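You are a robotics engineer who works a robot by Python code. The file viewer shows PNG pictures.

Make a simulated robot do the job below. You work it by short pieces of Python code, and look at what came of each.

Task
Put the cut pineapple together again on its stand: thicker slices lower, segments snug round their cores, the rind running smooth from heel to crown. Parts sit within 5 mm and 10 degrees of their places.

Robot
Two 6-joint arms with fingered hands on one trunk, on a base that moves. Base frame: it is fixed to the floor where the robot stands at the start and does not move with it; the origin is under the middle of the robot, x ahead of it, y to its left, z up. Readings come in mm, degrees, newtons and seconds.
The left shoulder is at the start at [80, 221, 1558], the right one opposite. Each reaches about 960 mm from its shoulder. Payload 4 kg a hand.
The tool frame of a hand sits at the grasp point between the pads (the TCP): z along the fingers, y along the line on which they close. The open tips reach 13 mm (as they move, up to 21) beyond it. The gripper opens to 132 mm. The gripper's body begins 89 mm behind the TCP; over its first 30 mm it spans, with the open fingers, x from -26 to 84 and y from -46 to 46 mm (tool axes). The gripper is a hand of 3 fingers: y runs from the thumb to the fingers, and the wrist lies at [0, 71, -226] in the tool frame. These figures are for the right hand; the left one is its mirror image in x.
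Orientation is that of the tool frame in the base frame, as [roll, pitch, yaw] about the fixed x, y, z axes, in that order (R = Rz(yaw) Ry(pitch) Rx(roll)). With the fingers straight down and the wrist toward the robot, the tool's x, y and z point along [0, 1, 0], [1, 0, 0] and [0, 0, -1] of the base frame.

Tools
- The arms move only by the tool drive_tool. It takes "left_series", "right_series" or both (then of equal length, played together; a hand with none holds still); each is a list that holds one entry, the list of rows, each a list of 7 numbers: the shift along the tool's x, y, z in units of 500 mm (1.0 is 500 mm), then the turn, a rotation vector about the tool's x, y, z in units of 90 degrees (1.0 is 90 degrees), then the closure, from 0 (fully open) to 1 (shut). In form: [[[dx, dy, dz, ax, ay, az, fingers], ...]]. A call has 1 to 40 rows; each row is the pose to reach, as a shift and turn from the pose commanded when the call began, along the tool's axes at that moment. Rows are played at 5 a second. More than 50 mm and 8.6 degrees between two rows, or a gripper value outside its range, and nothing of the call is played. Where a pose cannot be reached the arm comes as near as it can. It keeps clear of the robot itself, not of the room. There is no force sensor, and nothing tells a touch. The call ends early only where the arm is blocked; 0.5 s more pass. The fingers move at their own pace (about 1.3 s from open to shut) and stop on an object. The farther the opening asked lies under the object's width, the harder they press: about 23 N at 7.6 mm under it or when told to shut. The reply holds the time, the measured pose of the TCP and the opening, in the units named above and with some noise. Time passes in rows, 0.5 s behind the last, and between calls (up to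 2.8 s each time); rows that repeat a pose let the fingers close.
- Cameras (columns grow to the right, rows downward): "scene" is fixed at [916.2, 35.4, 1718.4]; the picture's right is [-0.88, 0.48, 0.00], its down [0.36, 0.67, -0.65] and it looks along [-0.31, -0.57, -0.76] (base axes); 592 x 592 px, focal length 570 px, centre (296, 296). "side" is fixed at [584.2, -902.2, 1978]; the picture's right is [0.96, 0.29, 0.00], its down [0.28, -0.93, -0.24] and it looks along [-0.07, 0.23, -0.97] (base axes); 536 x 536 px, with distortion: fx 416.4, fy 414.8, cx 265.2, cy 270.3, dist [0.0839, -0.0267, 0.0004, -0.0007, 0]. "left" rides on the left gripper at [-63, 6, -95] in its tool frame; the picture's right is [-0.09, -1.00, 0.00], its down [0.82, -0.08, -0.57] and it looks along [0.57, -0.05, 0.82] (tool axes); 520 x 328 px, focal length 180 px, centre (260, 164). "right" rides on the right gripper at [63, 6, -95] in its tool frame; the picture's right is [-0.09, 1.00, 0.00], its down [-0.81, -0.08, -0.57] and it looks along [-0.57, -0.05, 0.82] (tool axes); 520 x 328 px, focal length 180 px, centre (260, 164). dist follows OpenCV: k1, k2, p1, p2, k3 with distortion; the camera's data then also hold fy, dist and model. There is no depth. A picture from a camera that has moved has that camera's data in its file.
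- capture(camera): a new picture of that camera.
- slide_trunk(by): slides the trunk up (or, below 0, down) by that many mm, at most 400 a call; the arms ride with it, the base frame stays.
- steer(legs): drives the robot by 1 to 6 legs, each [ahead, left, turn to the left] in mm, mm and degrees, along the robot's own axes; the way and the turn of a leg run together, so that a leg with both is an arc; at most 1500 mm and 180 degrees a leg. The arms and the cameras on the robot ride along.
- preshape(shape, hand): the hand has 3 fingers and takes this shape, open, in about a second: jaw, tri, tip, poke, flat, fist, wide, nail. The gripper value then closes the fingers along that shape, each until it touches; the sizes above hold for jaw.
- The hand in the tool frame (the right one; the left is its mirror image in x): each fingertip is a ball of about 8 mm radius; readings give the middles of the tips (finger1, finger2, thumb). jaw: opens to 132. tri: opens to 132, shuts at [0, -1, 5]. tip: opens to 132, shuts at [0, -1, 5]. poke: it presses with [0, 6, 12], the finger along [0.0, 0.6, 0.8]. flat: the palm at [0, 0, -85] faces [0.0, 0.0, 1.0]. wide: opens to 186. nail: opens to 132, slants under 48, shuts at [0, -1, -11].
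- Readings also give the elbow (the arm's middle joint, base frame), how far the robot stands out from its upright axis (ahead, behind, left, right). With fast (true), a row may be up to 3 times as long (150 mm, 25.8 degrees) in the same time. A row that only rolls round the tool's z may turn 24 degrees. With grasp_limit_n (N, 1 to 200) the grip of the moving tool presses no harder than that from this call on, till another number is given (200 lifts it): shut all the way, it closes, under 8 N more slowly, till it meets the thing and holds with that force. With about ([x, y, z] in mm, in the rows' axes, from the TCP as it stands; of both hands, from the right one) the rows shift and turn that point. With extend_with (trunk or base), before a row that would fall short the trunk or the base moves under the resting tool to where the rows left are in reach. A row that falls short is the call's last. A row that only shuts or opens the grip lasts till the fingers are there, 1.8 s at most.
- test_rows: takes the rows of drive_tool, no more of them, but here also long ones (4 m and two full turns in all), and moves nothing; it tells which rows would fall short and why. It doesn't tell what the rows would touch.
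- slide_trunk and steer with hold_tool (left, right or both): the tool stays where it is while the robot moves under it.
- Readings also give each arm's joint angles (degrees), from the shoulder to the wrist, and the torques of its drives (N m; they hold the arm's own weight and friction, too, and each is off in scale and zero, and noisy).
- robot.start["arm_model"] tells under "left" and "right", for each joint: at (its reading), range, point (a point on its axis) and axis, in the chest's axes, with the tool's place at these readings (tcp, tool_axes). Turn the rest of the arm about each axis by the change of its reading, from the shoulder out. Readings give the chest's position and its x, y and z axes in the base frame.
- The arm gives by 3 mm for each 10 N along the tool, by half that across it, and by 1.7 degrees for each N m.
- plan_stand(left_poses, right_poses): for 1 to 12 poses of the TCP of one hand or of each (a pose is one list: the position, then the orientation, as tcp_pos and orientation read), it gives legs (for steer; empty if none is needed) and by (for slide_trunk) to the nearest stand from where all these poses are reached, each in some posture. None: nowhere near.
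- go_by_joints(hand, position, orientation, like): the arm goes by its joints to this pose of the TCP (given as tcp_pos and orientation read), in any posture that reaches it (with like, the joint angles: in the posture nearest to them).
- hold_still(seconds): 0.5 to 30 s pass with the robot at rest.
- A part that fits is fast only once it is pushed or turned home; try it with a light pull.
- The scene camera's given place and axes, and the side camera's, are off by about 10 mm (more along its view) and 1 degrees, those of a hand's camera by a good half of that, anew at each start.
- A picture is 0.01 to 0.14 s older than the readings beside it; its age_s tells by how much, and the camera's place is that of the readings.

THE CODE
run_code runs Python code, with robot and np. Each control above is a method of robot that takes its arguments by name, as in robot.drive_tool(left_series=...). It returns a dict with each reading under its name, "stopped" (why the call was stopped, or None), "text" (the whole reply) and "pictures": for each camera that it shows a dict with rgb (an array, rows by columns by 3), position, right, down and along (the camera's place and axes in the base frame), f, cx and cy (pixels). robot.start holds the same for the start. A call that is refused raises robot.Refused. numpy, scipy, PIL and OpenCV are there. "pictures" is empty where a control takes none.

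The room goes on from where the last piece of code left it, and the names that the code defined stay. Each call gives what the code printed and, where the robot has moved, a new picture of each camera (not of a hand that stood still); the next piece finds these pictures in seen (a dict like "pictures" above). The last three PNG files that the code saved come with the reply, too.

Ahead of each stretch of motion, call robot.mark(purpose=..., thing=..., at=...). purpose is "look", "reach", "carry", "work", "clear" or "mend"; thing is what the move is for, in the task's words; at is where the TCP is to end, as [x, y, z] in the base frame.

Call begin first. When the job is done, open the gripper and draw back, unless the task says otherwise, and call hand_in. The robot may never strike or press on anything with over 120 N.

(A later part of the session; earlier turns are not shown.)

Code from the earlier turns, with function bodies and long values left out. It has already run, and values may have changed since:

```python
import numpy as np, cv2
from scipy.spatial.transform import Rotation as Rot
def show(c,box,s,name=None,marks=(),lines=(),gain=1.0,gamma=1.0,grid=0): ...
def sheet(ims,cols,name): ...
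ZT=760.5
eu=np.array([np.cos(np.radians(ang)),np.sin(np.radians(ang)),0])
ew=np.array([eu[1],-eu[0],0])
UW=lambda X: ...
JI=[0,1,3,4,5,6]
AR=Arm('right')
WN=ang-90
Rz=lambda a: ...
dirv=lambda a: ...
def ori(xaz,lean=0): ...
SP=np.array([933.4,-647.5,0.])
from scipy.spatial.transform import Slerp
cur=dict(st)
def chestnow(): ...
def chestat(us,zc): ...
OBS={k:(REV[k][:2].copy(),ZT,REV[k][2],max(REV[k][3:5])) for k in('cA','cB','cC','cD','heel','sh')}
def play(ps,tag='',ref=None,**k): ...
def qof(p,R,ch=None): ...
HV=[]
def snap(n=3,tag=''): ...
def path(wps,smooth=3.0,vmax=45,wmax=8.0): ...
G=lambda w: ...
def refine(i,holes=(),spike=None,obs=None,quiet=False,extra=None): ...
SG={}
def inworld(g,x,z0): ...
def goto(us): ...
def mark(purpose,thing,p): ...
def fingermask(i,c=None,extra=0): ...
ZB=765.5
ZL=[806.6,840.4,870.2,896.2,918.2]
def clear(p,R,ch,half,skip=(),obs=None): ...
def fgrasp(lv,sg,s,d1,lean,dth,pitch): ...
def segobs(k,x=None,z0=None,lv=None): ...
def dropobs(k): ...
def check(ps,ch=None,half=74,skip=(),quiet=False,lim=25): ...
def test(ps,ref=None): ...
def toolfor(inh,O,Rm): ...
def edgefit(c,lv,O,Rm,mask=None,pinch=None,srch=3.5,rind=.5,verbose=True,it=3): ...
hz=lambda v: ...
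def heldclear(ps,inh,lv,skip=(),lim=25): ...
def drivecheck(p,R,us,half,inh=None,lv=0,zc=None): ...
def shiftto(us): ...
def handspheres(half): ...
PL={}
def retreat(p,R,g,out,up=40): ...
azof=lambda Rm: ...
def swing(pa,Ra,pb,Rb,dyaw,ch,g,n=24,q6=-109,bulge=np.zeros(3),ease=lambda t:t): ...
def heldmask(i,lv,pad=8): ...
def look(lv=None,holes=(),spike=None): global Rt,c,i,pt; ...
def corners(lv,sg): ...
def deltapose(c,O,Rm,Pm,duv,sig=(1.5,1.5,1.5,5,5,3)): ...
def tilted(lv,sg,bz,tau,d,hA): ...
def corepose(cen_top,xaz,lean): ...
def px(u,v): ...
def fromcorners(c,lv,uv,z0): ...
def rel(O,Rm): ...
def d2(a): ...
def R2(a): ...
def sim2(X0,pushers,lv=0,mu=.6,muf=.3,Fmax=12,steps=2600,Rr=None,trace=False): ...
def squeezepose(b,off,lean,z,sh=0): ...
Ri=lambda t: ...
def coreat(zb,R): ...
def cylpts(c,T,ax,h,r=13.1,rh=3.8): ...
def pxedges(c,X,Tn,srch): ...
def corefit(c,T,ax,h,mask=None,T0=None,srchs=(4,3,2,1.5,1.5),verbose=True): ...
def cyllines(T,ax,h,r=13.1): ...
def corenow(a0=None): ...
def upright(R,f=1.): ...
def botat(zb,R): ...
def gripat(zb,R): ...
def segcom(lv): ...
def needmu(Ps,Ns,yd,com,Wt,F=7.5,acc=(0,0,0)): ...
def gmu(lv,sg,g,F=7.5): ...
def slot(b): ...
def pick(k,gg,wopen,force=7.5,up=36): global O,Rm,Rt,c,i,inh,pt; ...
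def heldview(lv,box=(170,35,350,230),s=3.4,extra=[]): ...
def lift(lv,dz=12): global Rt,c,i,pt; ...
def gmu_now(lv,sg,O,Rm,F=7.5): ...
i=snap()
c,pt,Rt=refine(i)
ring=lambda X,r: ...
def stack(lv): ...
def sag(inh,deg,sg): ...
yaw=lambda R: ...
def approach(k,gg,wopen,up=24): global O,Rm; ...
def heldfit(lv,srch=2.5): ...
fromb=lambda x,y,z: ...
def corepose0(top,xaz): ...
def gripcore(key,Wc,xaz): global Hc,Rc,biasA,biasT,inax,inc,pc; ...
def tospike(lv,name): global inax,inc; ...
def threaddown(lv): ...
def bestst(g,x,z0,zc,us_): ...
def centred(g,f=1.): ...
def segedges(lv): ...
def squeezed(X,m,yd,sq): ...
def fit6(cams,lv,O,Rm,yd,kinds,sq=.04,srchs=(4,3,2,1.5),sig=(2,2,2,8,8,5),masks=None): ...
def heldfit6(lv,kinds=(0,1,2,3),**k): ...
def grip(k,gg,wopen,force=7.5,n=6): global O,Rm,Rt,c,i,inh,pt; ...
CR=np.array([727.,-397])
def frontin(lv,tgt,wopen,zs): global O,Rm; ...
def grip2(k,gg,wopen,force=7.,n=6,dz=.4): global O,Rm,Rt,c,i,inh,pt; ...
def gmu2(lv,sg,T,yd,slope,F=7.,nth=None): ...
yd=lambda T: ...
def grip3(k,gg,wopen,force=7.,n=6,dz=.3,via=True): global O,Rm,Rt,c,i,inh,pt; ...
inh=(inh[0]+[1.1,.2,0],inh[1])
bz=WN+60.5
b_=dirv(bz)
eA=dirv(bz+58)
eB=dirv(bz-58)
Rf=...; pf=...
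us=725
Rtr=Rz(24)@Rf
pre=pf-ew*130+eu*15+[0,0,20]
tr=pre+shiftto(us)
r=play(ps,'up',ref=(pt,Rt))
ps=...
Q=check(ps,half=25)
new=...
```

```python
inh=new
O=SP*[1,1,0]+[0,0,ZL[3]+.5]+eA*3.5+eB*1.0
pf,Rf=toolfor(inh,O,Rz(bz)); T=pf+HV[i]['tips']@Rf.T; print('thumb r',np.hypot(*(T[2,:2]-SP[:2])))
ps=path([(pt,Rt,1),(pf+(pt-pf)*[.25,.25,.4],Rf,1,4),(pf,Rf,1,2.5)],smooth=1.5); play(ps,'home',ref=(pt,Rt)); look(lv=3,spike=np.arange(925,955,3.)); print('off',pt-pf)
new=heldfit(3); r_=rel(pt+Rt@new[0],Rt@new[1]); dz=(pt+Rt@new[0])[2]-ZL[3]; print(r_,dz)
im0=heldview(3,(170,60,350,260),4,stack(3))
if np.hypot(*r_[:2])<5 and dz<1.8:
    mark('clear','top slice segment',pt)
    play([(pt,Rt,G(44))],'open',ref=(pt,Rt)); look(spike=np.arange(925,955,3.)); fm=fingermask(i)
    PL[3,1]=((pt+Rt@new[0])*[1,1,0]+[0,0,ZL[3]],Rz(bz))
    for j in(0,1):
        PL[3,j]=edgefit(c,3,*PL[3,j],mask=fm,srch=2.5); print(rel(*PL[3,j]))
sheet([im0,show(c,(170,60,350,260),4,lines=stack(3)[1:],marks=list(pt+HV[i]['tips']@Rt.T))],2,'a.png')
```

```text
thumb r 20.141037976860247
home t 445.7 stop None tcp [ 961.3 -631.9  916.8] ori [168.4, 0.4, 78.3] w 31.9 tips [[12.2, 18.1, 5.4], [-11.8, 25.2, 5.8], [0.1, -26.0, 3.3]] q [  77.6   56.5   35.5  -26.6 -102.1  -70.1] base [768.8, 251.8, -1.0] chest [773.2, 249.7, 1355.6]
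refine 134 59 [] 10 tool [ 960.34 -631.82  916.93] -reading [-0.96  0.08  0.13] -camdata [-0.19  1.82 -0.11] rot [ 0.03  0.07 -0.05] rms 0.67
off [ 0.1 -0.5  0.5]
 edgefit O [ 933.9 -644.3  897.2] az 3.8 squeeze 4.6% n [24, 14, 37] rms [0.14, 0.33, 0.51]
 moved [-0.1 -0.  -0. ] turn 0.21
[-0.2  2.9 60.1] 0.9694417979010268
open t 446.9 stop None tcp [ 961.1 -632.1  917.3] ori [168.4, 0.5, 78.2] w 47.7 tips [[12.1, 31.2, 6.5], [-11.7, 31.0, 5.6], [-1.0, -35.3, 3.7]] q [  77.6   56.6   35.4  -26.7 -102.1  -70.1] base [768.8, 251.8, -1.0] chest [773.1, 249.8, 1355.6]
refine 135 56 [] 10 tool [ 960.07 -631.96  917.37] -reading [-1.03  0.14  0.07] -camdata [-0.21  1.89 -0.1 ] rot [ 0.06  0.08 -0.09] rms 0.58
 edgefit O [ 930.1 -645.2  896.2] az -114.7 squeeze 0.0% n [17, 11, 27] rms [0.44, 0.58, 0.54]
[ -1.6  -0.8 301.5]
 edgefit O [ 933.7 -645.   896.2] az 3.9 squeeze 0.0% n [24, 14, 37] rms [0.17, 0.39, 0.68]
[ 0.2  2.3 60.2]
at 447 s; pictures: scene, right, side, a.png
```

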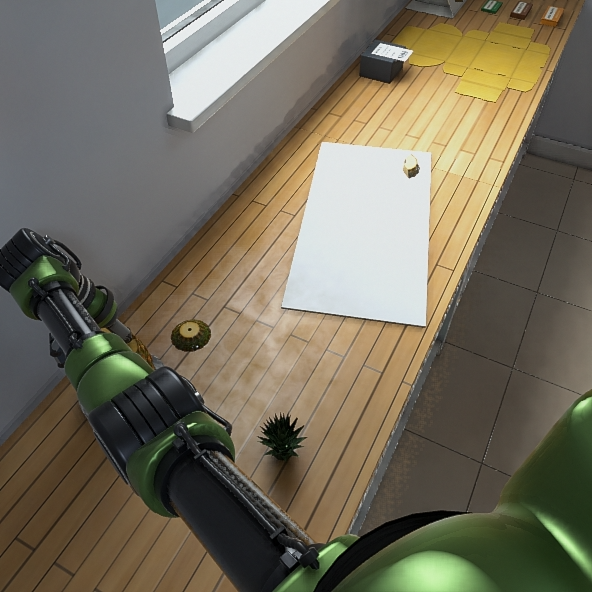

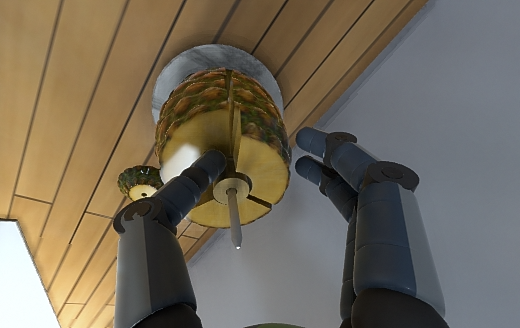

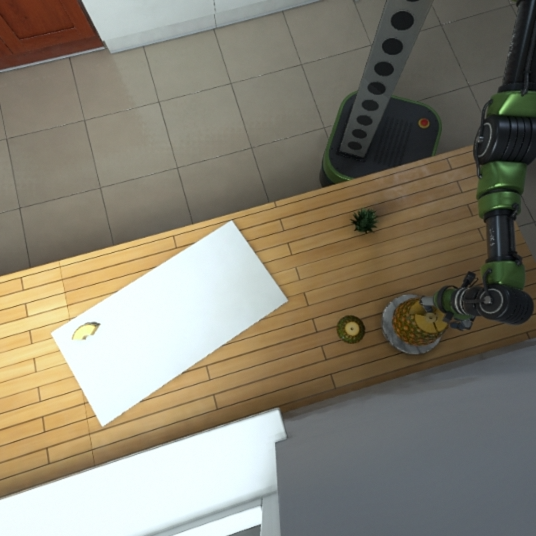

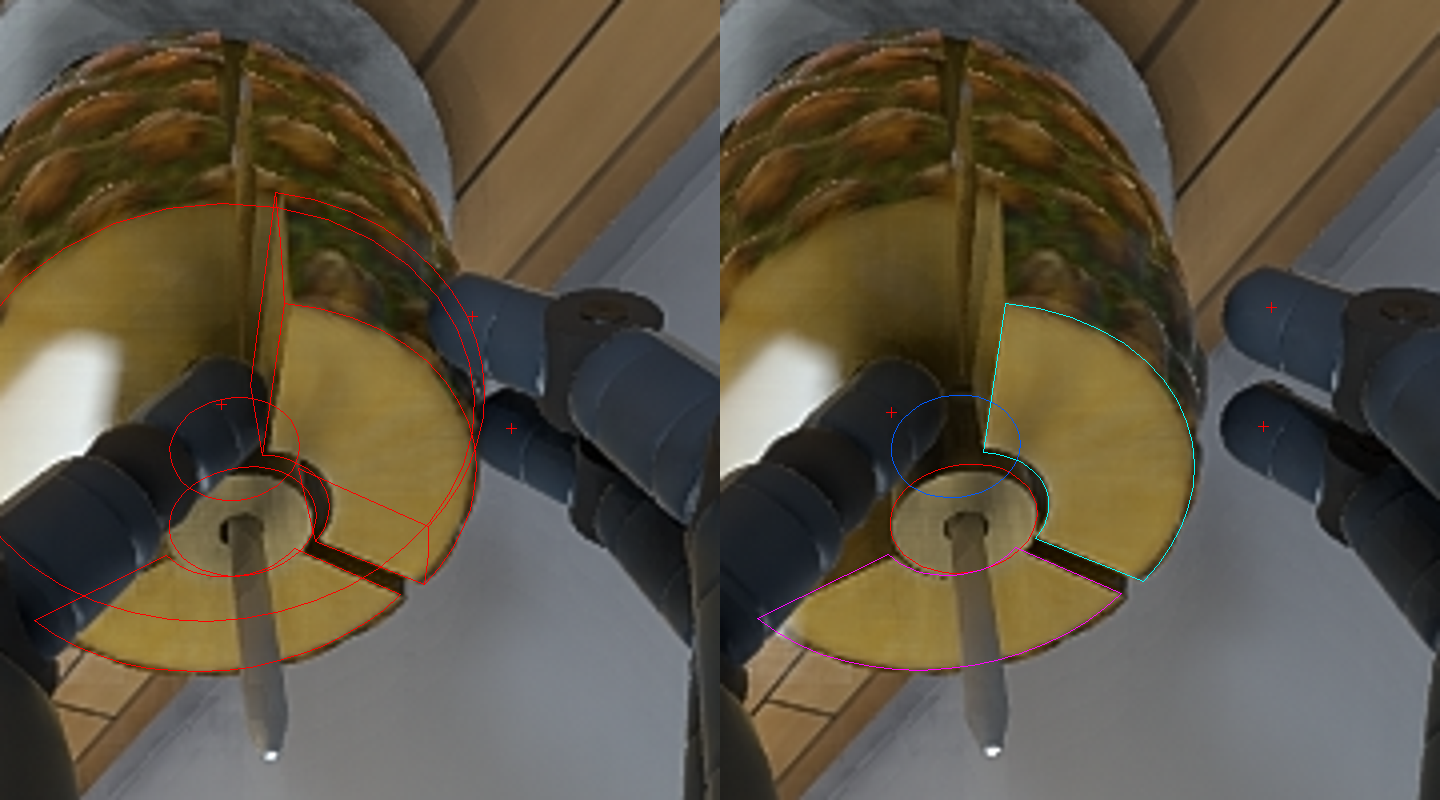

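```python
import linecache
OBS.update(segobs('p1',np.r_[PL[3,1][0][:2],azof(PL[3,1][1])],ZL[3],3))
ks=[k for k in linecache.cache if k.startswith('code')]
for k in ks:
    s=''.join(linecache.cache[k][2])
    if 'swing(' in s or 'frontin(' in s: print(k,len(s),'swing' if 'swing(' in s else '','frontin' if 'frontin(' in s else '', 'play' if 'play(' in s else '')
```

```text
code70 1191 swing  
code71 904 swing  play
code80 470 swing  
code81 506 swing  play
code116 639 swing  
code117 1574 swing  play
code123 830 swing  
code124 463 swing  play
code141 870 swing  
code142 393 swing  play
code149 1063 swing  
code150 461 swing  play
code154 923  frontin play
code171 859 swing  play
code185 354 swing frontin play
at 447 s; pictures: none, as the robot has not moved
```

```python
g3=centred(fgrasp(3,-1,16.3,15,0,12.3,12.3),.8); print(g3[2],[t.round(1) for t in g3[3]],gmu2(3,-1,g3[3],g3[1][:,1],28))
pg,Rg=inworld(g3,SG[9],ZB); print(pg,UW(pg),yaw(Rg),yaw(Rt))
def ch2(us,back,zc=1355): cp,R=chestat(us,zc); return cp-ew*back,R
for back in(0,40,70):
  for us in range(-600,-100,60):
    o=[]
    for dz in(0,40,105):
        q=qof(pg+[0,0,dz],Rg,ch2(us,back)); o.append(None if q is None else (q.round(0),AR.margin(q).min().round()))
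    print(back,us,o)
bzf=WN+181.; pff,Rff=inworld(g3,np.r_[fromb(-2,1.3,0)[:2],bzf],ZL[3]+22)
for back in (0,60):
  for us in(380,440,500,560):
    print(back,us,end=' '); check([(pff+dirv(bzf)*55+[0,0,10],Rff),(pff,Rff)],ch2(us,back),half=25)
    
```

```text
39.20000000000254 [array([49.9,  9.2, 21.6]), array([ 48.9, -16.2,  19.7]), array([  1.9, -18.1,   9.8])] 0.51
[  50.5 -937.7  785.5] [-478.7  236.3] -115.62877998535697 78.40477919443201
0 -600 [(array([ 38.,  -4., 107.,   6., -76., 167.]), np.float64(5.0)), (array([ 38.,  -2., 112.,   6., -83., 168.]), np.float64(4.0)), (array([ 38.,   1., 120.,   6., -94., 169.]), np.float64(3.0))]
0 -540 [(array([ 48.,  -6., 109.,  10., -78., 158.]), np.float64(14.0)), (array([ 48.,  -4., 114.,  10., -84., 159.]), np.float64(13.0)), (array([ 48.,  -1., 122.,  10., -95., 161.]), np.float64(11.0))]
0 -480 [(array([ 58.,  -6., 109.,  14., -80., 148.]), np.float64(24.0)), (array([ 58.,  -5., 115.,  14., -86., 150.]), np.float64(22.0)), (array([ 58.,  -2., 123.,  14., -97., 153.]), np.float64(18.0))]
0 -420 [(array([ 68.,  -5., 108.,  18., -82., 139.]), np.float64(33.0)), (array([ 68.,  -4., 114.,  18., -89., 141.]), np.float64(26.0)), (array([  68.,   -1.,  122.,   18., -100.,  144.]), np.float64(15.0))]
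0 -360 [(array([ 77.,  -3., 106.,  21., -85., 130.]), np.float64(30.0)), (array([ 77.,  -1., 111.,  21., -92., 133.]), np.float64(23.0)), (array([  77.,    2.,  119.,   22., -102.,  137.]), np.float64(13.0))]
0 -300 [(array([ 85.,   1., 101.,  24., -88., 122.]), np.float64(22.0)), (array([ 85.,   2., 107.,  24., -94., 125.]), np.float64(21.0)), (array([  85.,    5.,  115.,   24., -104.,  130.]), np.float64(11.0))]
0 -240 [(array([ 93.,   6.,  96.,  25., -90., 116.]), np.float64(14.0)), (array([ 93.,   7., 101.,  25., -96., 119.]), np.float64(14.0)), (array([  93.,   10.,  109.,   26., -106.,  123.]), np.float64(9.0))]
0 -180 [(array([ 99.,  12.,  88.,  26., -91., 110.]), np.float64(8.0)), (array([ 99.,  13.,  94.,  26., -97., 113.]), np.float64(8.0)), (array([  99.,   15.,  101.,   27., -106.,  117.]), np.float64(8.0))]
0 -120 [(array([104.,  19.,  79.,  27., -91., 104.]), np.float64(3.0)), (array([104.,  19.,  84.,  27., -97., 107.]), np.float64(3.0)), (array([ 104.,   22.,   92.,   28., -106.,  112.]), np.float64(3.0))]
40 -600 [(array([ 40.,   2., 100.,   7., -76., 165.]), np.float64(7.0)), (array([ 40.,   3., 106.,   7., -82., 166.]), np.float64(6.0)), (array([ 40.,   6., 113.,   7., -93., 167.]), np.float64(5.0))]
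40 -540 [(array([ 49.,   0., 102.,  11., -77., 157.]), np.float64(15.0)), (array([ 49.,   1., 108.,  10., -84., 158.]), np.float64(14.0)), (array([ 49.,   5., 116.,  10., -95., 160.]), np.float64(12.0))]
40 -480 [(array([ 58.,  -0., 103.,  14., -79., 148.]), np.float64(24.0)), (array([ 58.,   1., 109.,  14., -86., 150.]), np.float64(22.0)), (array([ 58.,   4., 116.,  14., -96., 153.]), np.float64(19.0))]
40 -420 [(array([ 67.,   1., 102.,  18., -82., 140.]), np.float64(32.0)), (array([ 67.,   2., 107.,  18., -88., 142.]), np.float64(27.0)), (array([ 67.,   5., 115.,  18., -98., 145.]), np.float64(17.0))]
40 -360 [(array([ 75.,   3.,  99.,  21., -84., 132.]), np.float64(31.0)), (array([ 75.,   4., 105.,  21., -90., 134.]), np.float64(25.0)), (array([  75.,    7.,  112.,   21., -100.,  138.]), np.float64(15.0))]
40 -300 [(array([ 83.,   7.,  95.,  23., -86., 124.]), np.float64(24.0)), (array([ 83.,   8., 101.,  23., -92., 127.]), np.float64(23.0)), (array([  83.,   11.,  108.,   23., -102.,  131.]), np.float64(13.0))]
40 -240 [(array([ 90.,  11.,  89.,  25., -88., 118.]), np.float64(17.0)), (array([ 90.,  12.,  95.,  25., -94., 120.]), np.float64(17.0)), (array([  90.,   15.,  102.,   25., -103.,  125.]), np.float64(12.0))]
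40 -180 [(array([ 95.,  17.,  81.,  26., -88., 112.]), np.float64(12.0)), (array([ 95.,  17.,  87.,  26., -94., 114.]), np.float64(12.0)), (array([  95.,   20.,   95.,   26., -103.,  119.]), np.float64(12.0))]
40 -120 [(array([100.,  24.,  71.,  26., -87., 106.]), np.float64(7.0)), (array([100.,  24.,  78.,  27., -93., 109.]), np.float64(7.0)), (array([ 100.,   26.,   86.,   27., -102.,  113.]), np.float64(7.0))]
70 -600 [(array([ 41.,   7.,  95.,   7., -75., 164.]), np.float64(8.0)), (array([ 41.,   8., 101.,   7., -82., 165.]), np.float64(7.0)), (array([ 41.,  11., 108.,   7., -92., 166.]), np.float64(6.0))]
70 -540 [(array([ 49.,   5.,  97.,  11., -77., 156.]), np.float64(16.0)), (array([ 49.,   6., 103.,  11., -83., 157.]), np.float64(15.0)), (array([ 49.,   9., 110.,  11., -94., 159.]), np.float64(13.0))]
70 -480 [(array([ 58.,   4.,  98.,  14., -79., 148.]), np.float64(24.0)), (array([ 58.,   5., 103.,  14., -85., 150.]), np.float64(22.0)), (array([ 58.,   8., 111.,  14., -95., 152.]), np.float64(20.0))]
70 -420 [(array([ 66.,   5.,  97.,  18., -81., 140.]), np.float64(32.0)), (array([ 66.,   6., 102.,  17., -87., 142.]), np.float64(28.0)), (array([ 66.,   9., 110.,  17., -97., 145.]), np.float64(18.0))]
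70 -360 [(array([ 74.,   7.,  94.,  20., -83., 133.]), np.float64(32.0)), (array([ 74.,   8., 100.,  20., -89., 135.]), np.float64(26.0)), (array([ 74.,  11., 107.,  20., -99., 138.]), np.float64(16.0))]
70 -300 [(array([ 81.,  11.,  90.,  22., -84., 126.]), np.float64(26.0)), (array([ 81.,  12.,  95.,  22., -90., 128.]), np.float64(25.0)), (array([  81.,   14.,  103.,   23., -100.,  132.]), np.float64(15.0))]
70 -240 [(array([ 88.,  15.,  84.,  24., -86., 119.]), np.float64(19.0)), (array([ 88.,  16.,  89.,  24., -91., 122.]), np.float64(19.0)), (array([  88.,   18.,   97.,   24., -101.,  126.]), np.float64(14.0))]
70 -180 [(array([ 93.,  21.,  76.,  25., -86., 113.]), np.float64(14.0)), (array([ 93.,  21.,  82.,  25., -92., 116.]), np.float64(14.0)), (array([  93.,   23.,   90.,   26., -101.,  120.]), np.float64(14.0))]
70 -120 [(array([ 98.,  28.,  65.,  26., -84., 107.]), np.float64(9.0)), (array([ 98.,  28.,  72.,  26., -90., 110.]), np.float64(9.0)), (array([ 98.,  29.,  80.,  27., -99., 114.]), np.float64(9.0))]
0 380  n 2 margins [ 55.  91.  50. 158.  20.   3.] minJ4 83 step 14.0 qend [ 52.  32.  83.   6. -89. 168.] {'spike': '8 thumb r1', 'ring2': '24 thumb r1', 'core': '4 thumb r1', 'sp0': '20 thumb r1', 'sp1': '2 thumb r1'}
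0 440  n 2 margins [ 48.  91.  50. 155.  19.   9.] minJ4 84 step 14.0 qend [ 58.  32.  84.   9. -90. 162.] {'spike': '8 thumb r1', 'ring2': '24 thumb r1', 'core': '4 thumb r1', 'sp0': '20 thumb r1', 'sp1': '2 thumb r1'}
0 500  n 2 margins [ 42.  91.  51. 152.  18.  15.] minJ4 82 step 14.0 qend [ 64.  33.  82.  12. -90. 156.] {'spike': '8 thumb r1', 'ring2': '24 thumb r1', 'core': '4 thumb r1', 'sp0': '20 thumb r1', 'sp1': '2 thumb r1'}
0 560  n 2 margins [ 35.  89.  54. 149.  18.  21.] minJ4 79 step 14.0 qend [ 70.  35.  79.  14. -90. 151.] {'spike': '8 thumb r1', 'ring2': '24 thumb r1', 'core': '4 thumb r1', 'sp0': '20 thumb r1', 'sp1': '2 thumb r1'}
60 380  n 2 margins [ 55.  82.  64. 157.  26.   5.] minJ4 66 step 17.0 qend [ 52.  42.  66.   7. -81. 166.] {'spike': '8 thumb r1', 'ring2': '24 thumb r1', 'core': '4 thumb r1', 'sp0': '20 thumb r1', 'sp1': '2 thumb r1'}
60 440  n 2 margins [ 49.  82.  64. 155.  25.  10.] minJ4 66 step 17.0 qend [ 58.  42.  66.   9. -82. 161.] {'spike': '8 thumb r1', 'ring2': '24 thumb r1', 'core': '4 thumb r1', 'sp0': '20 thumb r1', 'sp1': '2 thumb r1'}
60 500  n 2 margins [ 43.  81.  62. 152.  24.  15.] minJ4 64 step 17.0 qend [ 64.  43.  64.  11. -82. 156.] {'spike': '8 thumb r1', 'ring2': '24 thumb r1', 'core': '4 thumb r1', 'sp0': '20 thumb r1', 'sp1': '2 thumb r1'}
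60 560  n 2 margins [ 37.  79.  59. 150.  24.  21.] minJ4 61 step 18.0 qend [ 69.  45.  61.  14. -82. 150.] {'spike': '8 thumb r1', 'ring2': '24 thumb r1', 'core': '4 thumb r1', 'sp0': '20 thumb r1', 'sp1': '2 thumb r1'}
at 447 s; pictures: none, as the robot has not moved
```

```python
dropobs('sp0'); dropobs('sp1')
for j in(0,1): OBS.update(segobs('p%d'%j,np.r_[PL[3,j][0][:2],azof(PL[3,j][1])],ZL[3],3))
ch=chestnow()
rt=retreat(pt,Rt,G(44),-ew*60+eu*10,up=36); pa=rt[-1][0]; print(pa,qof(pa,Rt).round(0))
for us,dw in((-380,0),(-340,0),(-340,25),(-300,25)):
    tr=pg+[0,0,105]+shiftto(us)+ew*dw; print(us,tr,UW(tr),qof(tr,Rg).round(0))
    w=swing(pa,Rt,tr,Rg,-((yaw(Rt)-yaw(Rg))%360),ch,G(56),bulge=-ew*15+[0,0,10],ease=lambda t:1-(1-t)**2)
    ps=path(rt+w[1:],smooth=2); Q=check(ps,half=34,lim=40); P=np.array([p[0] for p in ps]); print('   len',np.linalg.norm(np.diff(P,axis=0),axis=1).sum().round(),'z',P[:,2].min().round(),P[:,2].max().round(),'J2',Q[:,1].min())
    drivecheck(tr,Rg,us,40)
```

```text
[ 928.  -574.8  952.6] [  79.   43.   67.  -30. -117.  -81.]
-380 [ 964.2 -322.7  890.5] [622.8 232.2] [  73.    1.  120.   20. -101.  140.]
  swing tilt 42
 n 36 margins [ 28.  67.  26. 130.  -1.  32.] minJ4 35 step 10.0 qend [  72.    1.  120.   20. -101.  140.] {'spike': '10 thumb r0', 'ring1': '31 thumb r0', 'ring2': '5 thumb r0', 'core': '-0 thumb r0', 'sp0': '15 thumb r0', 'sp1': '0 finger r0'}
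   len 428.0 z 890.0 970.0 J2 0.7925564646197927
  drive {'crown': '12 finger t0.20'}
-340 [ 931.  -344.9  890.5] [582.8 232.2] [  78.    3.  118.   23. -102.  135.]
  swing tilt 41
 n 36 margins [ 28.  67.  28. 131.  -1.  37.] minJ4 35 step 9.0 qend [  78.    3.  118.   22. -102.  135.] {'spike': '10 thumb r0', 'ring1': '31 thumb r0', 'ring2': '5 thumb r0', 'core': '-0 thumb r0', 'sp0': '15 thumb r0', 'sp1': '0 finger r0'}
   len 396.0 z 890.0 968.0 J2 2.7647212909144656
  drive {'crown': '16 finger t0.20'}
-340 [ 944.9 -365.7  890.5] [582.8 257.2] [  77.    6.  114.   22. -101.  136.]
  swing tilt 40
 n 35 margins [ 28.  67.  32. 131.  -1.  36.] minJ4 35 step 10.0 qend [  77.    6.  114.   22. -101.  136.] {'spike': '10 thumb r0', 'ring1': '31 thumb r0', 'ring2': '5 thumb r0', 'core': '-0 thumb r0', 'sp0': '15 thumb r0', 'sp1': '0 finger r0'}
   len 383.0 z 890.0 966.0 J2 6.05776817258311
  drive {'crown': '32 finger t0.20'}
-300 [ 911.6 -387.9  890.5] [542.8 257.2] [  82.    9.  111.   24. -102.  131.]
  swing tilt 40
 n 35 margins [ 25.  67.  33. 131.  -1.  41.] minJ4 35 step 10.0 qend [  82.    8.  111.   24. -102.  131.] {'spike': '10 finger r9', 'ring1': '31 thumb r0', 'ring2': '5 thumb r0', 'core': '-0 thumb r0', 'sp0': '15 thumb r0', 'sp1': '0 finger r0'}
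   len 357.0 z 890.0 964.0 J2 8.368651311055004
  drive {'crown': '28 finger t0.15'}
at 447 s; pictures: none, as the robot has not moved
```

```python
us=-350; tr=pg+[0,0,112]+shiftto(us)+ew*35
rt=retreat(pt,Rt,G(44),-ew*52+eu*8,up=35); pa=rt[-1][0]
w=swing(pa,Rt,tr,Rg,-((yaw(Rt)-yaw(Rg))%360),ch,G(57),bulge=-ew*25+[0,0,10],ease=lambda t:1-(1-t)**2); ps=path(rt+w[1:],smooth=2); Q=check(ps,half=35,lim=40); check(ps[5:],half=37,lim=40); drivecheck(tr,Rg,us,40)
if test(ps,ref=(pt,Rt)):
    mark('reach','top slice segment (third)',pg)
    play(ps,'swing',ref=(pt,Rt))
    if abs(cur['right_joint angles'][JI[5]]-Q[-1,5])<15:
        goto(us); look(); approach(9,g3,57,up=20).save('a.png')
```

```text
swing tilt 41
 n 35 margins [ 28.  67.  32. 130.  -1.  34.] minJ4 35 step 10.0 qend [  75.    7.  113.   21. -102.  138.] {'spike': '10 thumb r0', 'ring1': '31 thumb r0', 'ring2': '5 thumb r0', 'core': '0 thumb r0', 'sp0': '15 thumb r0', 'sp1': '1 finger r0'}
 n 30 margins [ 28.  73.  32. 130.  -1.  34.] minJ4 67 step 9.0 qend [  75.    7.  113.   21. -102.  138.] {'spike': '21 finger r3', 'ring2': '34 thumb r2', 'sp1': '28 finger r0'}
  drive {'crown': '42 finger t0.20'}
 test: every row is in reach | max step 21.9 mm 8.8 deg
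swing t 454.5 stop None tcp [ 960.1 -368.   896.1] ori [167.6, 0.1, -115.6] w 57.4 tips [[12.2, 36.7, 4.1], [-11.9, 36.0, 5.1], [0.5, -38.2, 4.2]] q [  75.8    7.5  113.4   21.8 -101.8  137.1] base [768.8, 251.8, -1.0] chest [774.6, 252.2, 1355.0]
steer t 459.9 stop None tcp [  65.5 -967.8  895.8] ori [167.7, 0.2, -115.7] w 57.4 tips [[12.2, 36.7, 4.1], [-11.9, 36.0, 5.1], [0.5, -38.2, 4.2]] q [  75.7    7.5  113.4   21.8 -101.8  137.1] base [-123.3, -346.5, -1.2] chest [-122.7, -347.7, 1355.6]
refine 136 59 [] 0 tool [  65.6  -968.59  894.42] -reading [ 0.1  -0.79 -1.38] -camdata [0.21 0.08 0.32] rot [-0.    0.1   0.03] rms 1.91
 n 7 margins [ 31.  65.  35. 143.  15.  35.] minJ4 108 step 3.0 qend [ 76.  -1. 108.  21. -88. 131.] {'table': '24 thumb r6', 's9': '9 thumb r6'}
over t 462.4 stop None tcp [  50.3 -937.3  806.8] ori [167.6, 0.1, -115.6] w 57.4 tips [[12.2, 36.7, 4.1], [-11.9, 36.0, 5.1], [0.5, -38.2, 4.2]] q [ 77.2  -1.4 108.4  21.8 -89.3 130.6] base [-123.0, -346.3, -1.2] chest [-119.4, -347.4, 1354.6]
refine 137 21 [] 0 tool [  49.92 -937.48  806.71] -reading [-0.38 -0.18 -0.09] -camdata [ 0.17  0.58 -0.4 ] rot [ 0.02 -0.06  0.01] rms 0.41
 off [-0.5  0.2  1.2]
 edgefit O [  63.6 -961.9  765.5] az 139.0 squeeze 0.0% n [24, 14, 37] rms [0.18, 0.66, 0.56]
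 was [  62.7 -963.3  137.4]
at 462 s; pictures: scene, right, left, side, a.png
```

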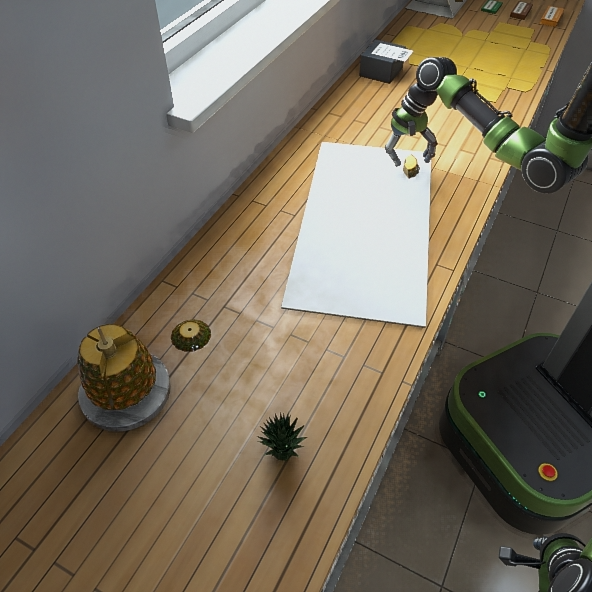

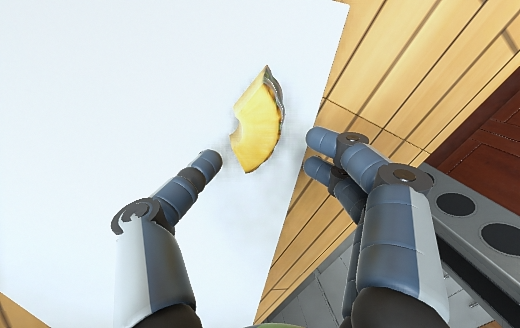

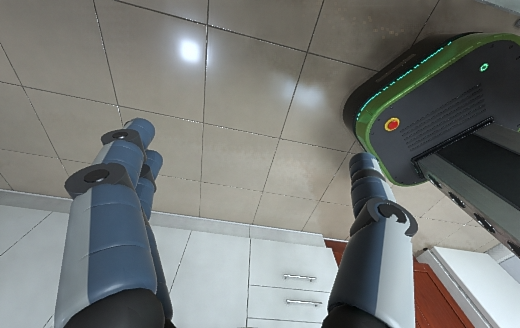

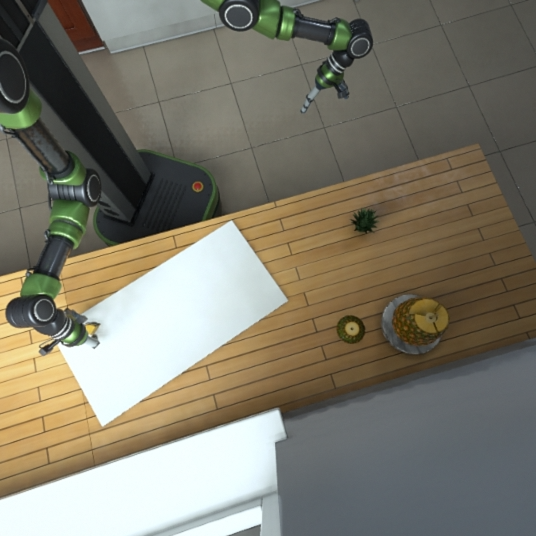

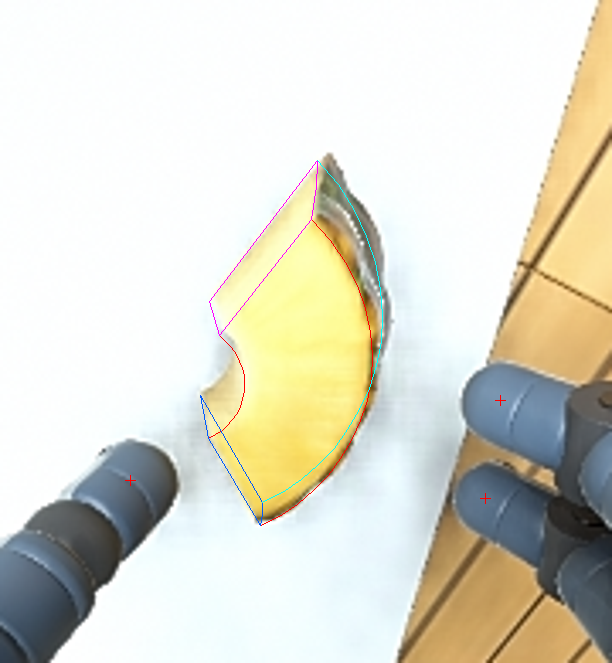

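```python
im1=grip3(9,g3,57); im1.save('a.png')
```

```text
down t 463.9 stop None tcp [  52.8 -936.2  787.3] ori [168.3, -0.2, -114.1] w 56.8 tips [[12.2, 36.7, 4.1], [-11.9, 36.0, 5.1], [0.1, -36.8, 4.6]] q [ 77.1  -2.1 105.9  22.6 -86.4 128. ] base [-123.0, -346.3, -1.2] chest [-120.6, -346.3, 1353.7]
refine 138 18 [] 0 tool [  52.39 -935.84  787.48] -reading [-0.41  0.36  0.18] -camdata [ 0.56 -0.16  0.12] rot [-0.07  0.01 -0.02] rms 0.41
 edgefit O [  63.2 -961.7  765.5] az 138.2 squeeze 0.0% n [24, 14, 37] rms [0.12, 0.3, 0.56]
 was [  63.6 -961.9  139. ]
 to go [1.1 1.1 2. ]
grip t 466.8 stop None tcp [  50.9 -935.3  785. ] ori [167.9, -0.1, -114.0] w 32.1 tips [[11.8, 25.4, 4.6], [-11.8, 16.2, 5.2], [-0.2, -26.7, 3.6]] q [ 77.1  -2.1 105.4  22.3 -86.3 127.9] base [-123.0, -346.3, -1.2] chest [-120.4, -346.6, 1353.6]
refine 139 16 [] 0 tool [  50.4  -936.11  784.72] -reading [-0.5  -0.81 -0.28] -camdata [0.77 0.73 0.44] rot [-0.06  0.02 -0.  ] rms 0.42
 off [-0.2  0.2 -1.1]
 edgefit O [  63.9 -963.   765.5] az 138.0 squeeze 5.5% n [24, 14, 37] rms [0.16, 0.27, 0.34]
 tips [[49.0, 8.3, 20.1], [47.8, -16.9, 17.5], [4.0, -18.9, 10.1]] s 18.2 need 0.59
at 467 s; pictures: scene, right, side, a.png
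```

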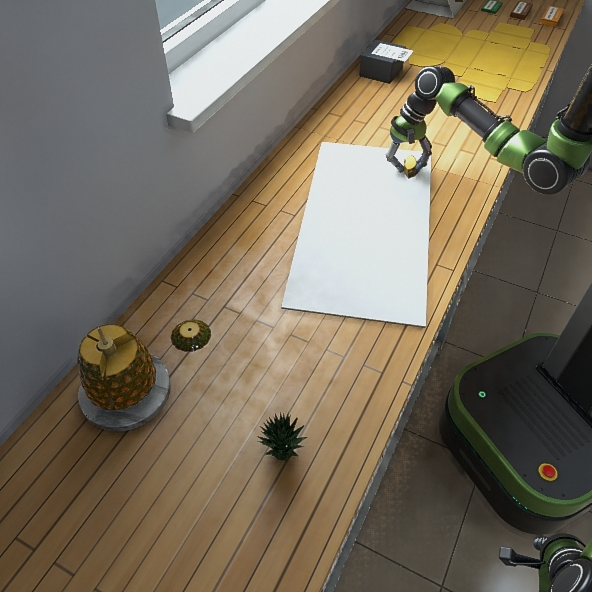

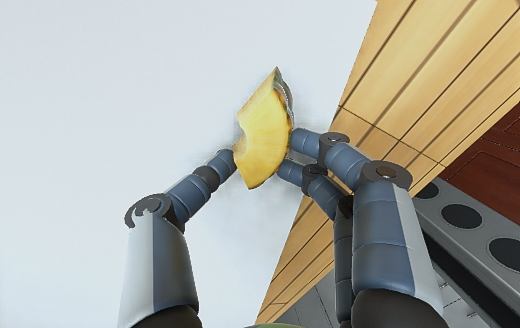

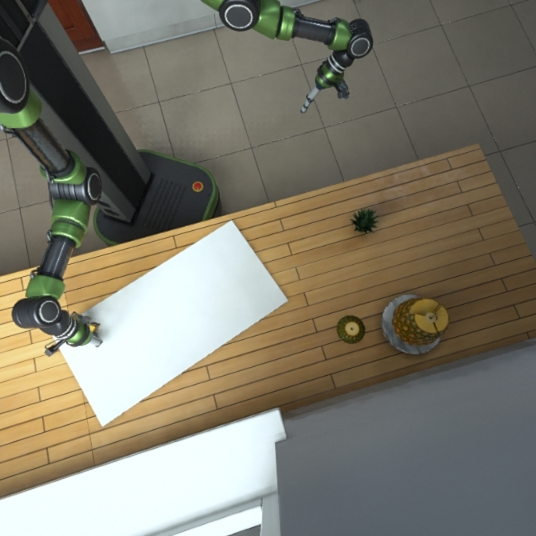

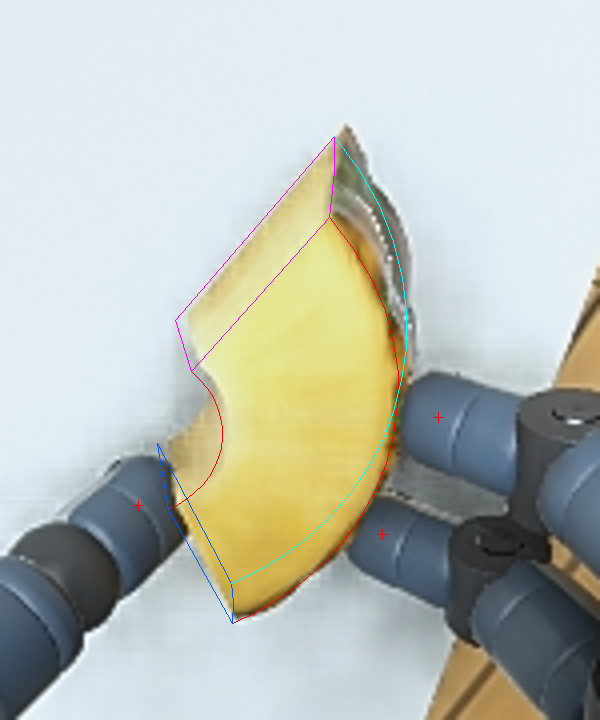

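```python
bz=WN+181.; b_=dirv(bz); pf,Rf=toolfor(inh,fromb(-2.5,1.3,ZL[3]+22.5),Rz(bz)); mark('carry','top slice segment (third)',pf)
i0=i; im2=lift(3,10); new=heldfit(3)
a=show(HV[i0]['cam'],(190,35,340,215),4); b=show(HV[i]['cam'],(190,35,340,215),4)
sheet([a,b],2,'b.png'); heldview(3,(190,35,340,215),4).save('a.png')
```

```text
lift t 467.9 stop None tcp [  50.2 -935.   792.3] ori [167.9, -0.1, -114.0] w 31.6 tips [[11.8, 25.4, 4.6], [-11.8, 16.2, 5.2], [-0.2, -26.7, 3.6]] q [ 77.2  -2.  106.6  22.3 -87.5 128.3] base [-123.0, -346.3, -1.2] chest [-119.6, -347.5, 1355.3]
refine 140 17 [] 0 tool [  50.75 -935.57  792.36] -reading [ 0.55 -0.57  0.06] -camdata [ 0.29 -0.42 -0.33] rot [-0.01  0.02  0.03] rms 0.44
 edgefit O [  64.7 -962.6  773.1] az 139.4 squeeze 6.6% n [24, 14, 37] rms [0.14, 0.45, 0.29]
 moved [-0.  -0.4 -0.1] turn 1.45
at 468 s; pictures: scene, right, side, b.png, a.png
```

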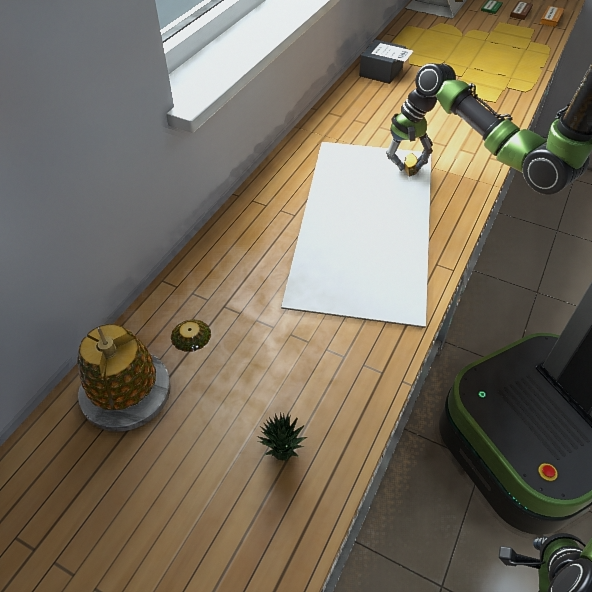

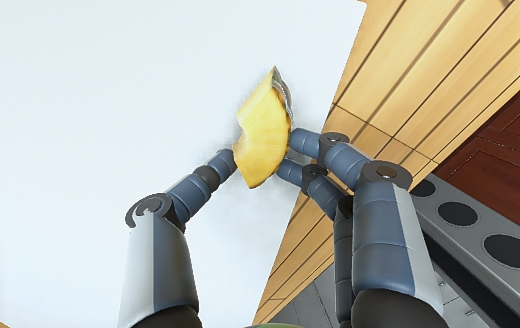

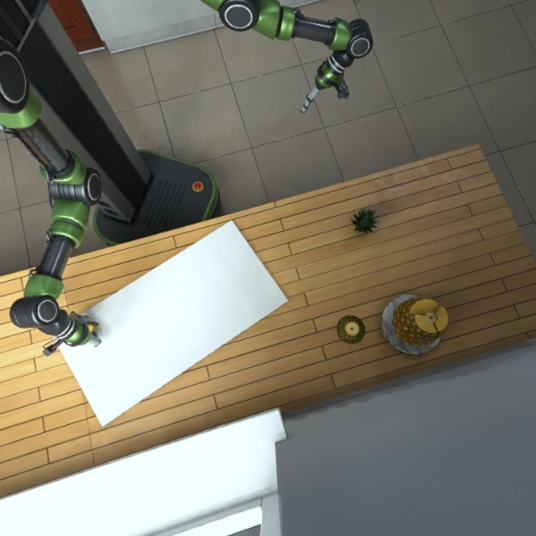

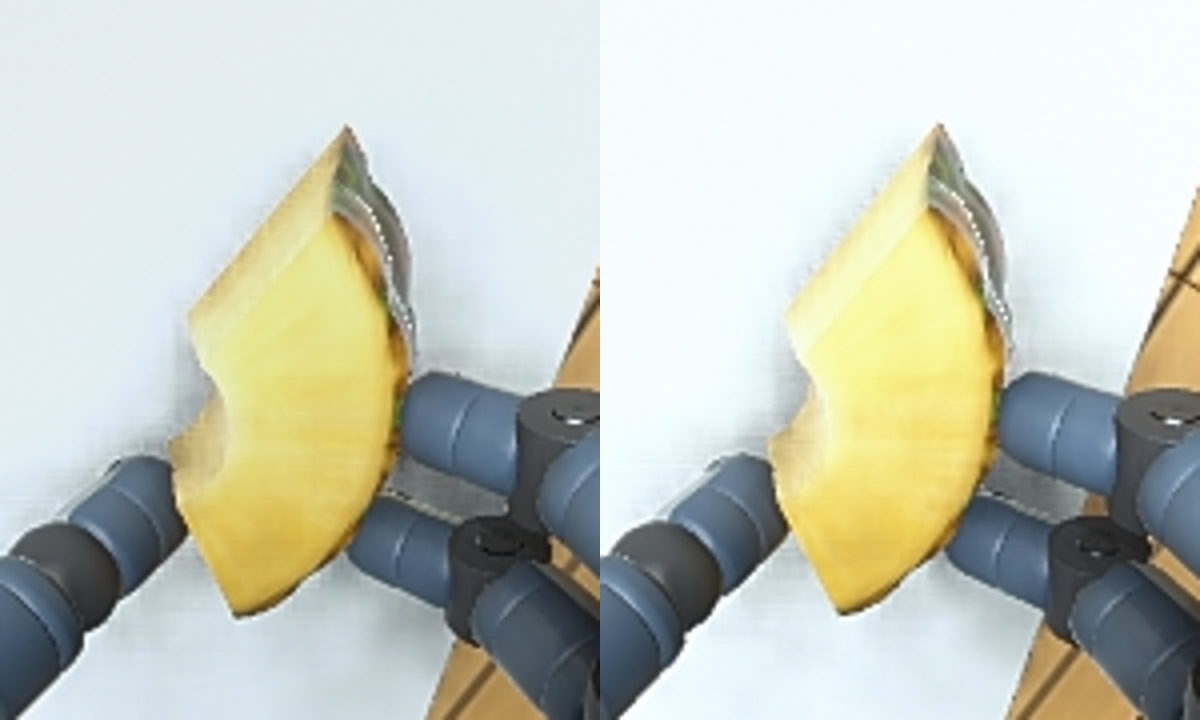

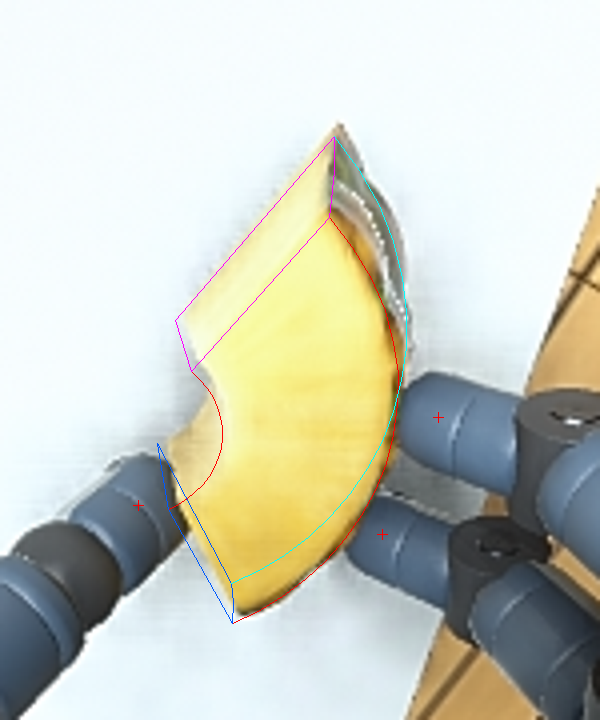

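```python
i1=i; i=snap(); c,pt,Rt=refine(i); inh0=inh; inh=new; new=heldfit(3); print(cur['clock'])
a=show(HV[i1]['cam'],(190,35,340,215),4); b=show(HV[i]['cam'],(190,35,340,215),4); sheet([a,b],2,'b.png')
new6=heldfit6(3,(0,1,2,3,4))
```

```text
refine 141 17 [] 0 tool [  50.76 -935.57  792.36] -reading [ 0.56 -0.57  0.06] -camdata [ 0.3  -0.43 -0.33] rot [-0.01  0.02  0.03] rms 0.45
 edgefit O [  64.6 -962.6  773.1] az 139.3 squeeze 6.9% n [24, 14, 37] rms [0.14, 0.38, 0.3]
 moved [0. 0. 0.] turn 0.08
467.9
 fit6 [-0.2  1.6 -2.8  0.7 -0.8 -0.7  4.3] cost 5 O [  64.4 -961.1  770.4] az 138.7 up [-0.8 -0.7]
 moved [-1.4  0.2  2.9] turn [ 0.4 -1.1  0.5]
at 468 s; pictures: b.png
```

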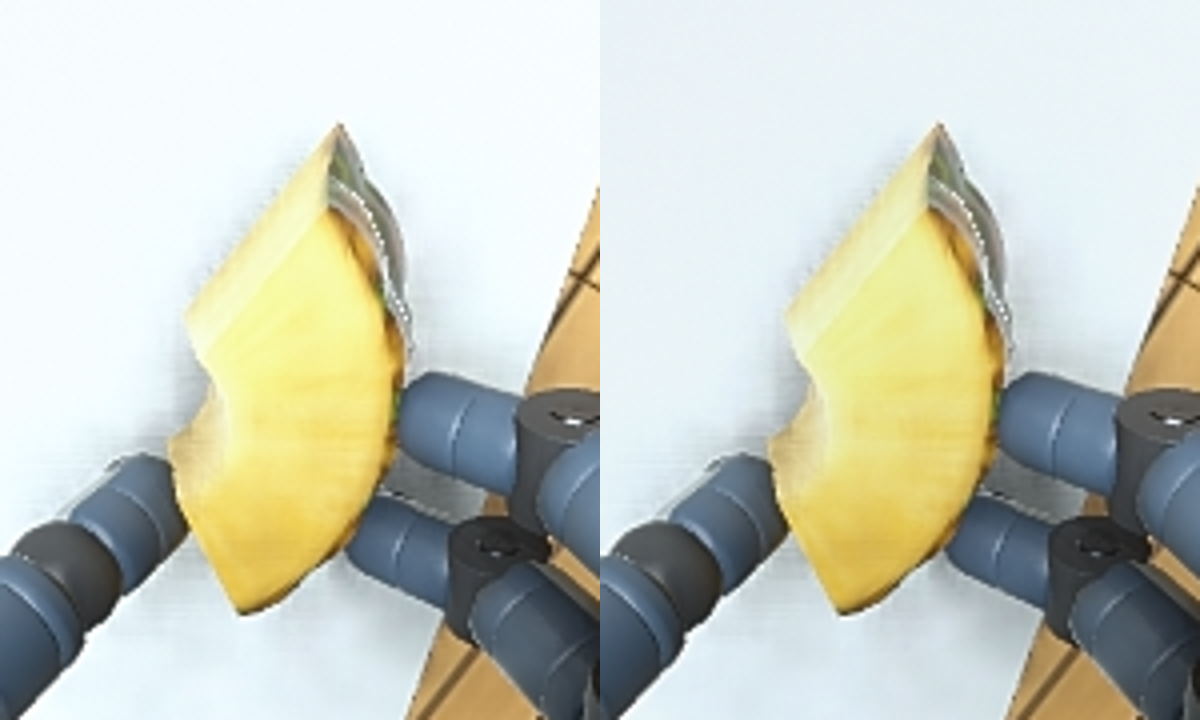

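```python
inh=new; tips=HV[i]['tips']; Ts=(tips-inh[0])@inh[1]; print(Ts)
pf,Rf=toolfor(inh,fromb(-2.5,1.3,ZL[3]+23),Rz(bz)); print('thumb over',(pf+Rf@tips[2])[2]-ZL[4]-8,yaw(Rf))
shp=np.r_[OBS['sh'][0],ZT+13.5]; print(UW(shp),UW(np.r_[CR,0]))
for us in(400,450,500,560):
    ch=chestat(us,1355); q=qof(pf,Rf,ch); o=[]
    for xaz in range(-180,180,20):
        R1=ori(xaz); q1,d=clear(shp,R1,ch,56,skip=('sh',))
        if q1 is not None and AR.margin(q1).min()>0: o.append('%d: m%.0f h%s wall %.0f st %.0f'%(xaz,AR.margin(q1).min(),'RL'[int(q1[5]>0)],d['wall'].min(),min(d[k].min() for k in('stand','ring1','ring2','heel','spike'))))
    print(us,q.round(0),o)
print(handspheres(49)[:45].round(0).tolist())
```

```text
[[ 49.5   7.2  20.1]
 [ 47.8 -18.   17.5]
 [  3.9 -18.9  10.1]]
thumb over 3.06926953074867 -128.66607298738043
[246.2 449.2] [384.2 162.3]
400 [ 54.  32.  84.   7. -89. 166.] ['-180: m18 hR wall 106 st 53', '-140: m22 hL wall 96 st 70', '-120: m31 hL wall 102 st 50', '-100: m29 hL wall 103 st 33', '-80: m29 hL wall 87 st 22', '-60: m23 hL wall 79 st 21', '100: m24 hR wall 90 st 19', '120: m32 hR wall 112 st 19', '140: m42 hR wall 124 st 22', '160: m40 hR wall 120 st 35']
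450 [ 59.  32.  84.   9. -90. 162.] ['-180: m12 hR wall 106 st 53', '-160: m1 hL wall 98 st 73', '-140: m28 hL wall 96 st 70', '-120: m26 hL wall 102 st 50', '-100: m25 hL wall 103 st 33', '-80: m24 hL wall 87 st 22', '100: m29 hR wall 89 st 19', '120: m36 hR wall 111 st 19', '140: m37 hR wall 124 st 22', '160: m35 hR wall 120 st 35']
500 [ 64.  32.  83.  11. -90. 157.] ['-180: m7 hR wall 106 st 53', '-160: m7 hL wall 98 st 73', '-140: m23 hL wall 96 st 70', '-120: m21 hL wall 102 st 50', '-100: m20 hL wall 103 st 33', '120: m33 hR wall 111 st 19', '140: m32 hR wall 124 st 22', '160: m30 hR wall 120 st 35']
560 [ 70.  34.  80.  14. -90. 151.] ['-160: m15 hL wall 98 st 73', '-140: m18 hL wall 96 st 70', '-120: m17 hL wall 102 st 50', '120: m18 hR wall 112 st 19', '140: m27 hR wall 124 st 22', '160: m25 hR wall 120 st 35']
[[-14.0, -34.0, -101.0, 12.0], [-14.0, -34.0, -114.0, 12.0], [-14.0, -34.0, -127.0, 12.0], [-14.0, -17.0, -101.0, 12.0], [-14.0, -17.0, -114.0, 12.0], [-14.0, -17.0, -127.0, 12.0], [-14.0, 0.0, -101.0, 12.0], [-14.0, 0.0, -114.0, 12.0], [-14.0, 0.0, -127.0, 12.0], [-14.0, 17.0, -101.0, 12.0], [-14.0, 17.0, -114.0, 12.0], [-14.0, 17.0, -127.0, 12.0], [-14.0, 34.0, -101.0, 12.0], [-14.0, 34.0, -114.0, 12.0], [-14.0, 34.0, -127.0, 12.0], [0.0, -34.0, -101.0, 12.0], [0.0, -34.0, -114.0, 12.0], [0.0, -34.0, -127.0, 12.0], [0.0, -17.0, -101.0, 12.0], [0.0, -17.0, -114.0, 12.0], [0.0, -17.0, -127.0, 12.0], [0.0, 0.0, -101.0, 12.0], [0.0, 0.0, -114.0, 12.0], [0.0, 0.0, -127.0, 12.0], [0.0, 17.0, -101.0, 12.0], [0.0, 17.0, -114.0, 12.0], [0.0, 17.0, -127.0, 12.0], [0.0, 34.0, -101.0, 12.0], [0.0, 34.0, -114.0, 12.0], [0.0, 34.0, -127.0, 12.0], [14.0, -34.0, -101.0, 12.0], [14.0, -34.0, -114.0, 12.0], [14.0, -34.0, -127.0, 12.0], [14.0, -17.0, -101.0, 12.0], [14.0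, -17.0, -114.0, 12.0], [14.0, -17.0, -127.0, 12.0], [14.0, 0.0, -101.0, 12.0], [14.0, 0.0, -114.0, 12.0], [14.0, 0.0, -127.0, 12.0], [14.0, 17.0, -101.0, 12.0], [14.0, 17.0, -114.0, 12.0], [14.0, 17.0, -127.0, 12.0], [14.0, 34.0, -101.0, 12.0], [14.0, 34.0, -114.0, 12.0], [-33.0, 0.0, -128.0, 12.0]]
at 468 s; pictures: none, as the robot has not moved
```

```python
us=460; pre=pf+b_*58+[0,0,10]; tr=pre+shiftto(us)
ps=path([(pt,Rt,1),(pt+[0,0,35],Rt,1,14),(tr,Rf,1,24)],smooth=4); check(ps,half=25); heldclear(ps,inh,3,lim=40); drivecheck(tr,Rf,us,25,inh,3); print(UW(pt),UW(tr))
if test(ps,ref=(pt,Rt)):
    play(ps,'carry',ref=(pt,Rt)); i=snap(); c,pt,Rt=refine(i); new=heldfit(3)
    if cur['right_gripper_width']>30.4 and np.degrees(Rot.from_matrix(new[1].T@inh[1]).magnitude())<2:
        inh=new; goto(us); look(lv=3,spike=np.arange(925,955,3.)); new=heldfit(3); print(pt-pre)
    sheet([heldview(3,(170,35,350,260),3.5,stack(3)),show(c,(190,35,340,215),4)],2,'a.png')
```

```text
n 16 margins [ 31.  64.  37. 142.  18.  10.] minJ4 98 step 4.0 qend [ 59.  24.  98.  10. -97. 162.] {'table': '16 thumb r0'}
  held {'table': '10 r0'}
  drive {'spike': '25 thumb t0.95', 'ring2': '36 thumb t1.00', 'core': '46 thumb t0.95', 'sp0': '40 thumb t0.90', 'sp1': '42 thumb t1.00'}
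  held {'ring2': '35 r20', 'sp0': '46 r19'}
[-477.3  234.7] [-385.2  391.2]
 test: every row is in reach | max step 23.2 mm 1.6 deg
carry t 471.5 stop None tcp [  213.9 -1015.2   949.7] ori [167.7, -0.2, -128.4] w 31.6 tips [[11.8, 25.4, 4.6], [-11.8, 16.2, 5.2], [-0.2, -26.7, 3.6]] q [ 59.9  24.3  99.5  10.2 -97.5 161.3] base [-123.0, -346.3, -1.2] chest [-119.2, -348.4, 1355.5]
refine 142 109 [] 0 tool [  213.74 -1015.14   950.21] -reading [-0.16  0.06  0.51] -camdata [ 0.53 -1.38 -0.11] rot [ 0.12 -0.08 -0.08] rms 0.95
 edgefit O [  219.9 -1045.1   931. ] az 125.5 squeeze 4.7% n [24, 14, 37] rms [0.26, 0.3, 0.57]
 moved [0.5 0.2 0.1] turn 0.52
steer t 475.9 stop None tcp [ 883.9 -568.5  950.3] ori [167.8, -0.1, -128.4] w 31.6 tips [[11.8, 25.4, 4.6], [-11.8, 16.2, 5.2], [-0.2, -26.7, 3.6]] q [ 59.9  24.2  99.5  10.3 -97.5 161.3] base [548.4, 101.2, -1.2] chest [553.0, 99.0, 1355.2]
refine 143 57 [] 10 tool [ 884.52 -569.56  949.88] -reading [ 0.62 -1.06 -0.42] -camdata [-0.05 -0.38 -0.75] rot [ 0.01 -0.08  0.03] rms 5.13
 edgefit O [ 890.  -599.7  930.7] az 124.6 squeeze 4.3% n [23, 14, 37] rms [0.19, 0.24, 0.75]
 moved [0.6 0.4 0.1] turn 0.83
[-7.2 -3.6  1.5]
at 476 s; pictures: scene, right, left, side, a.png
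```

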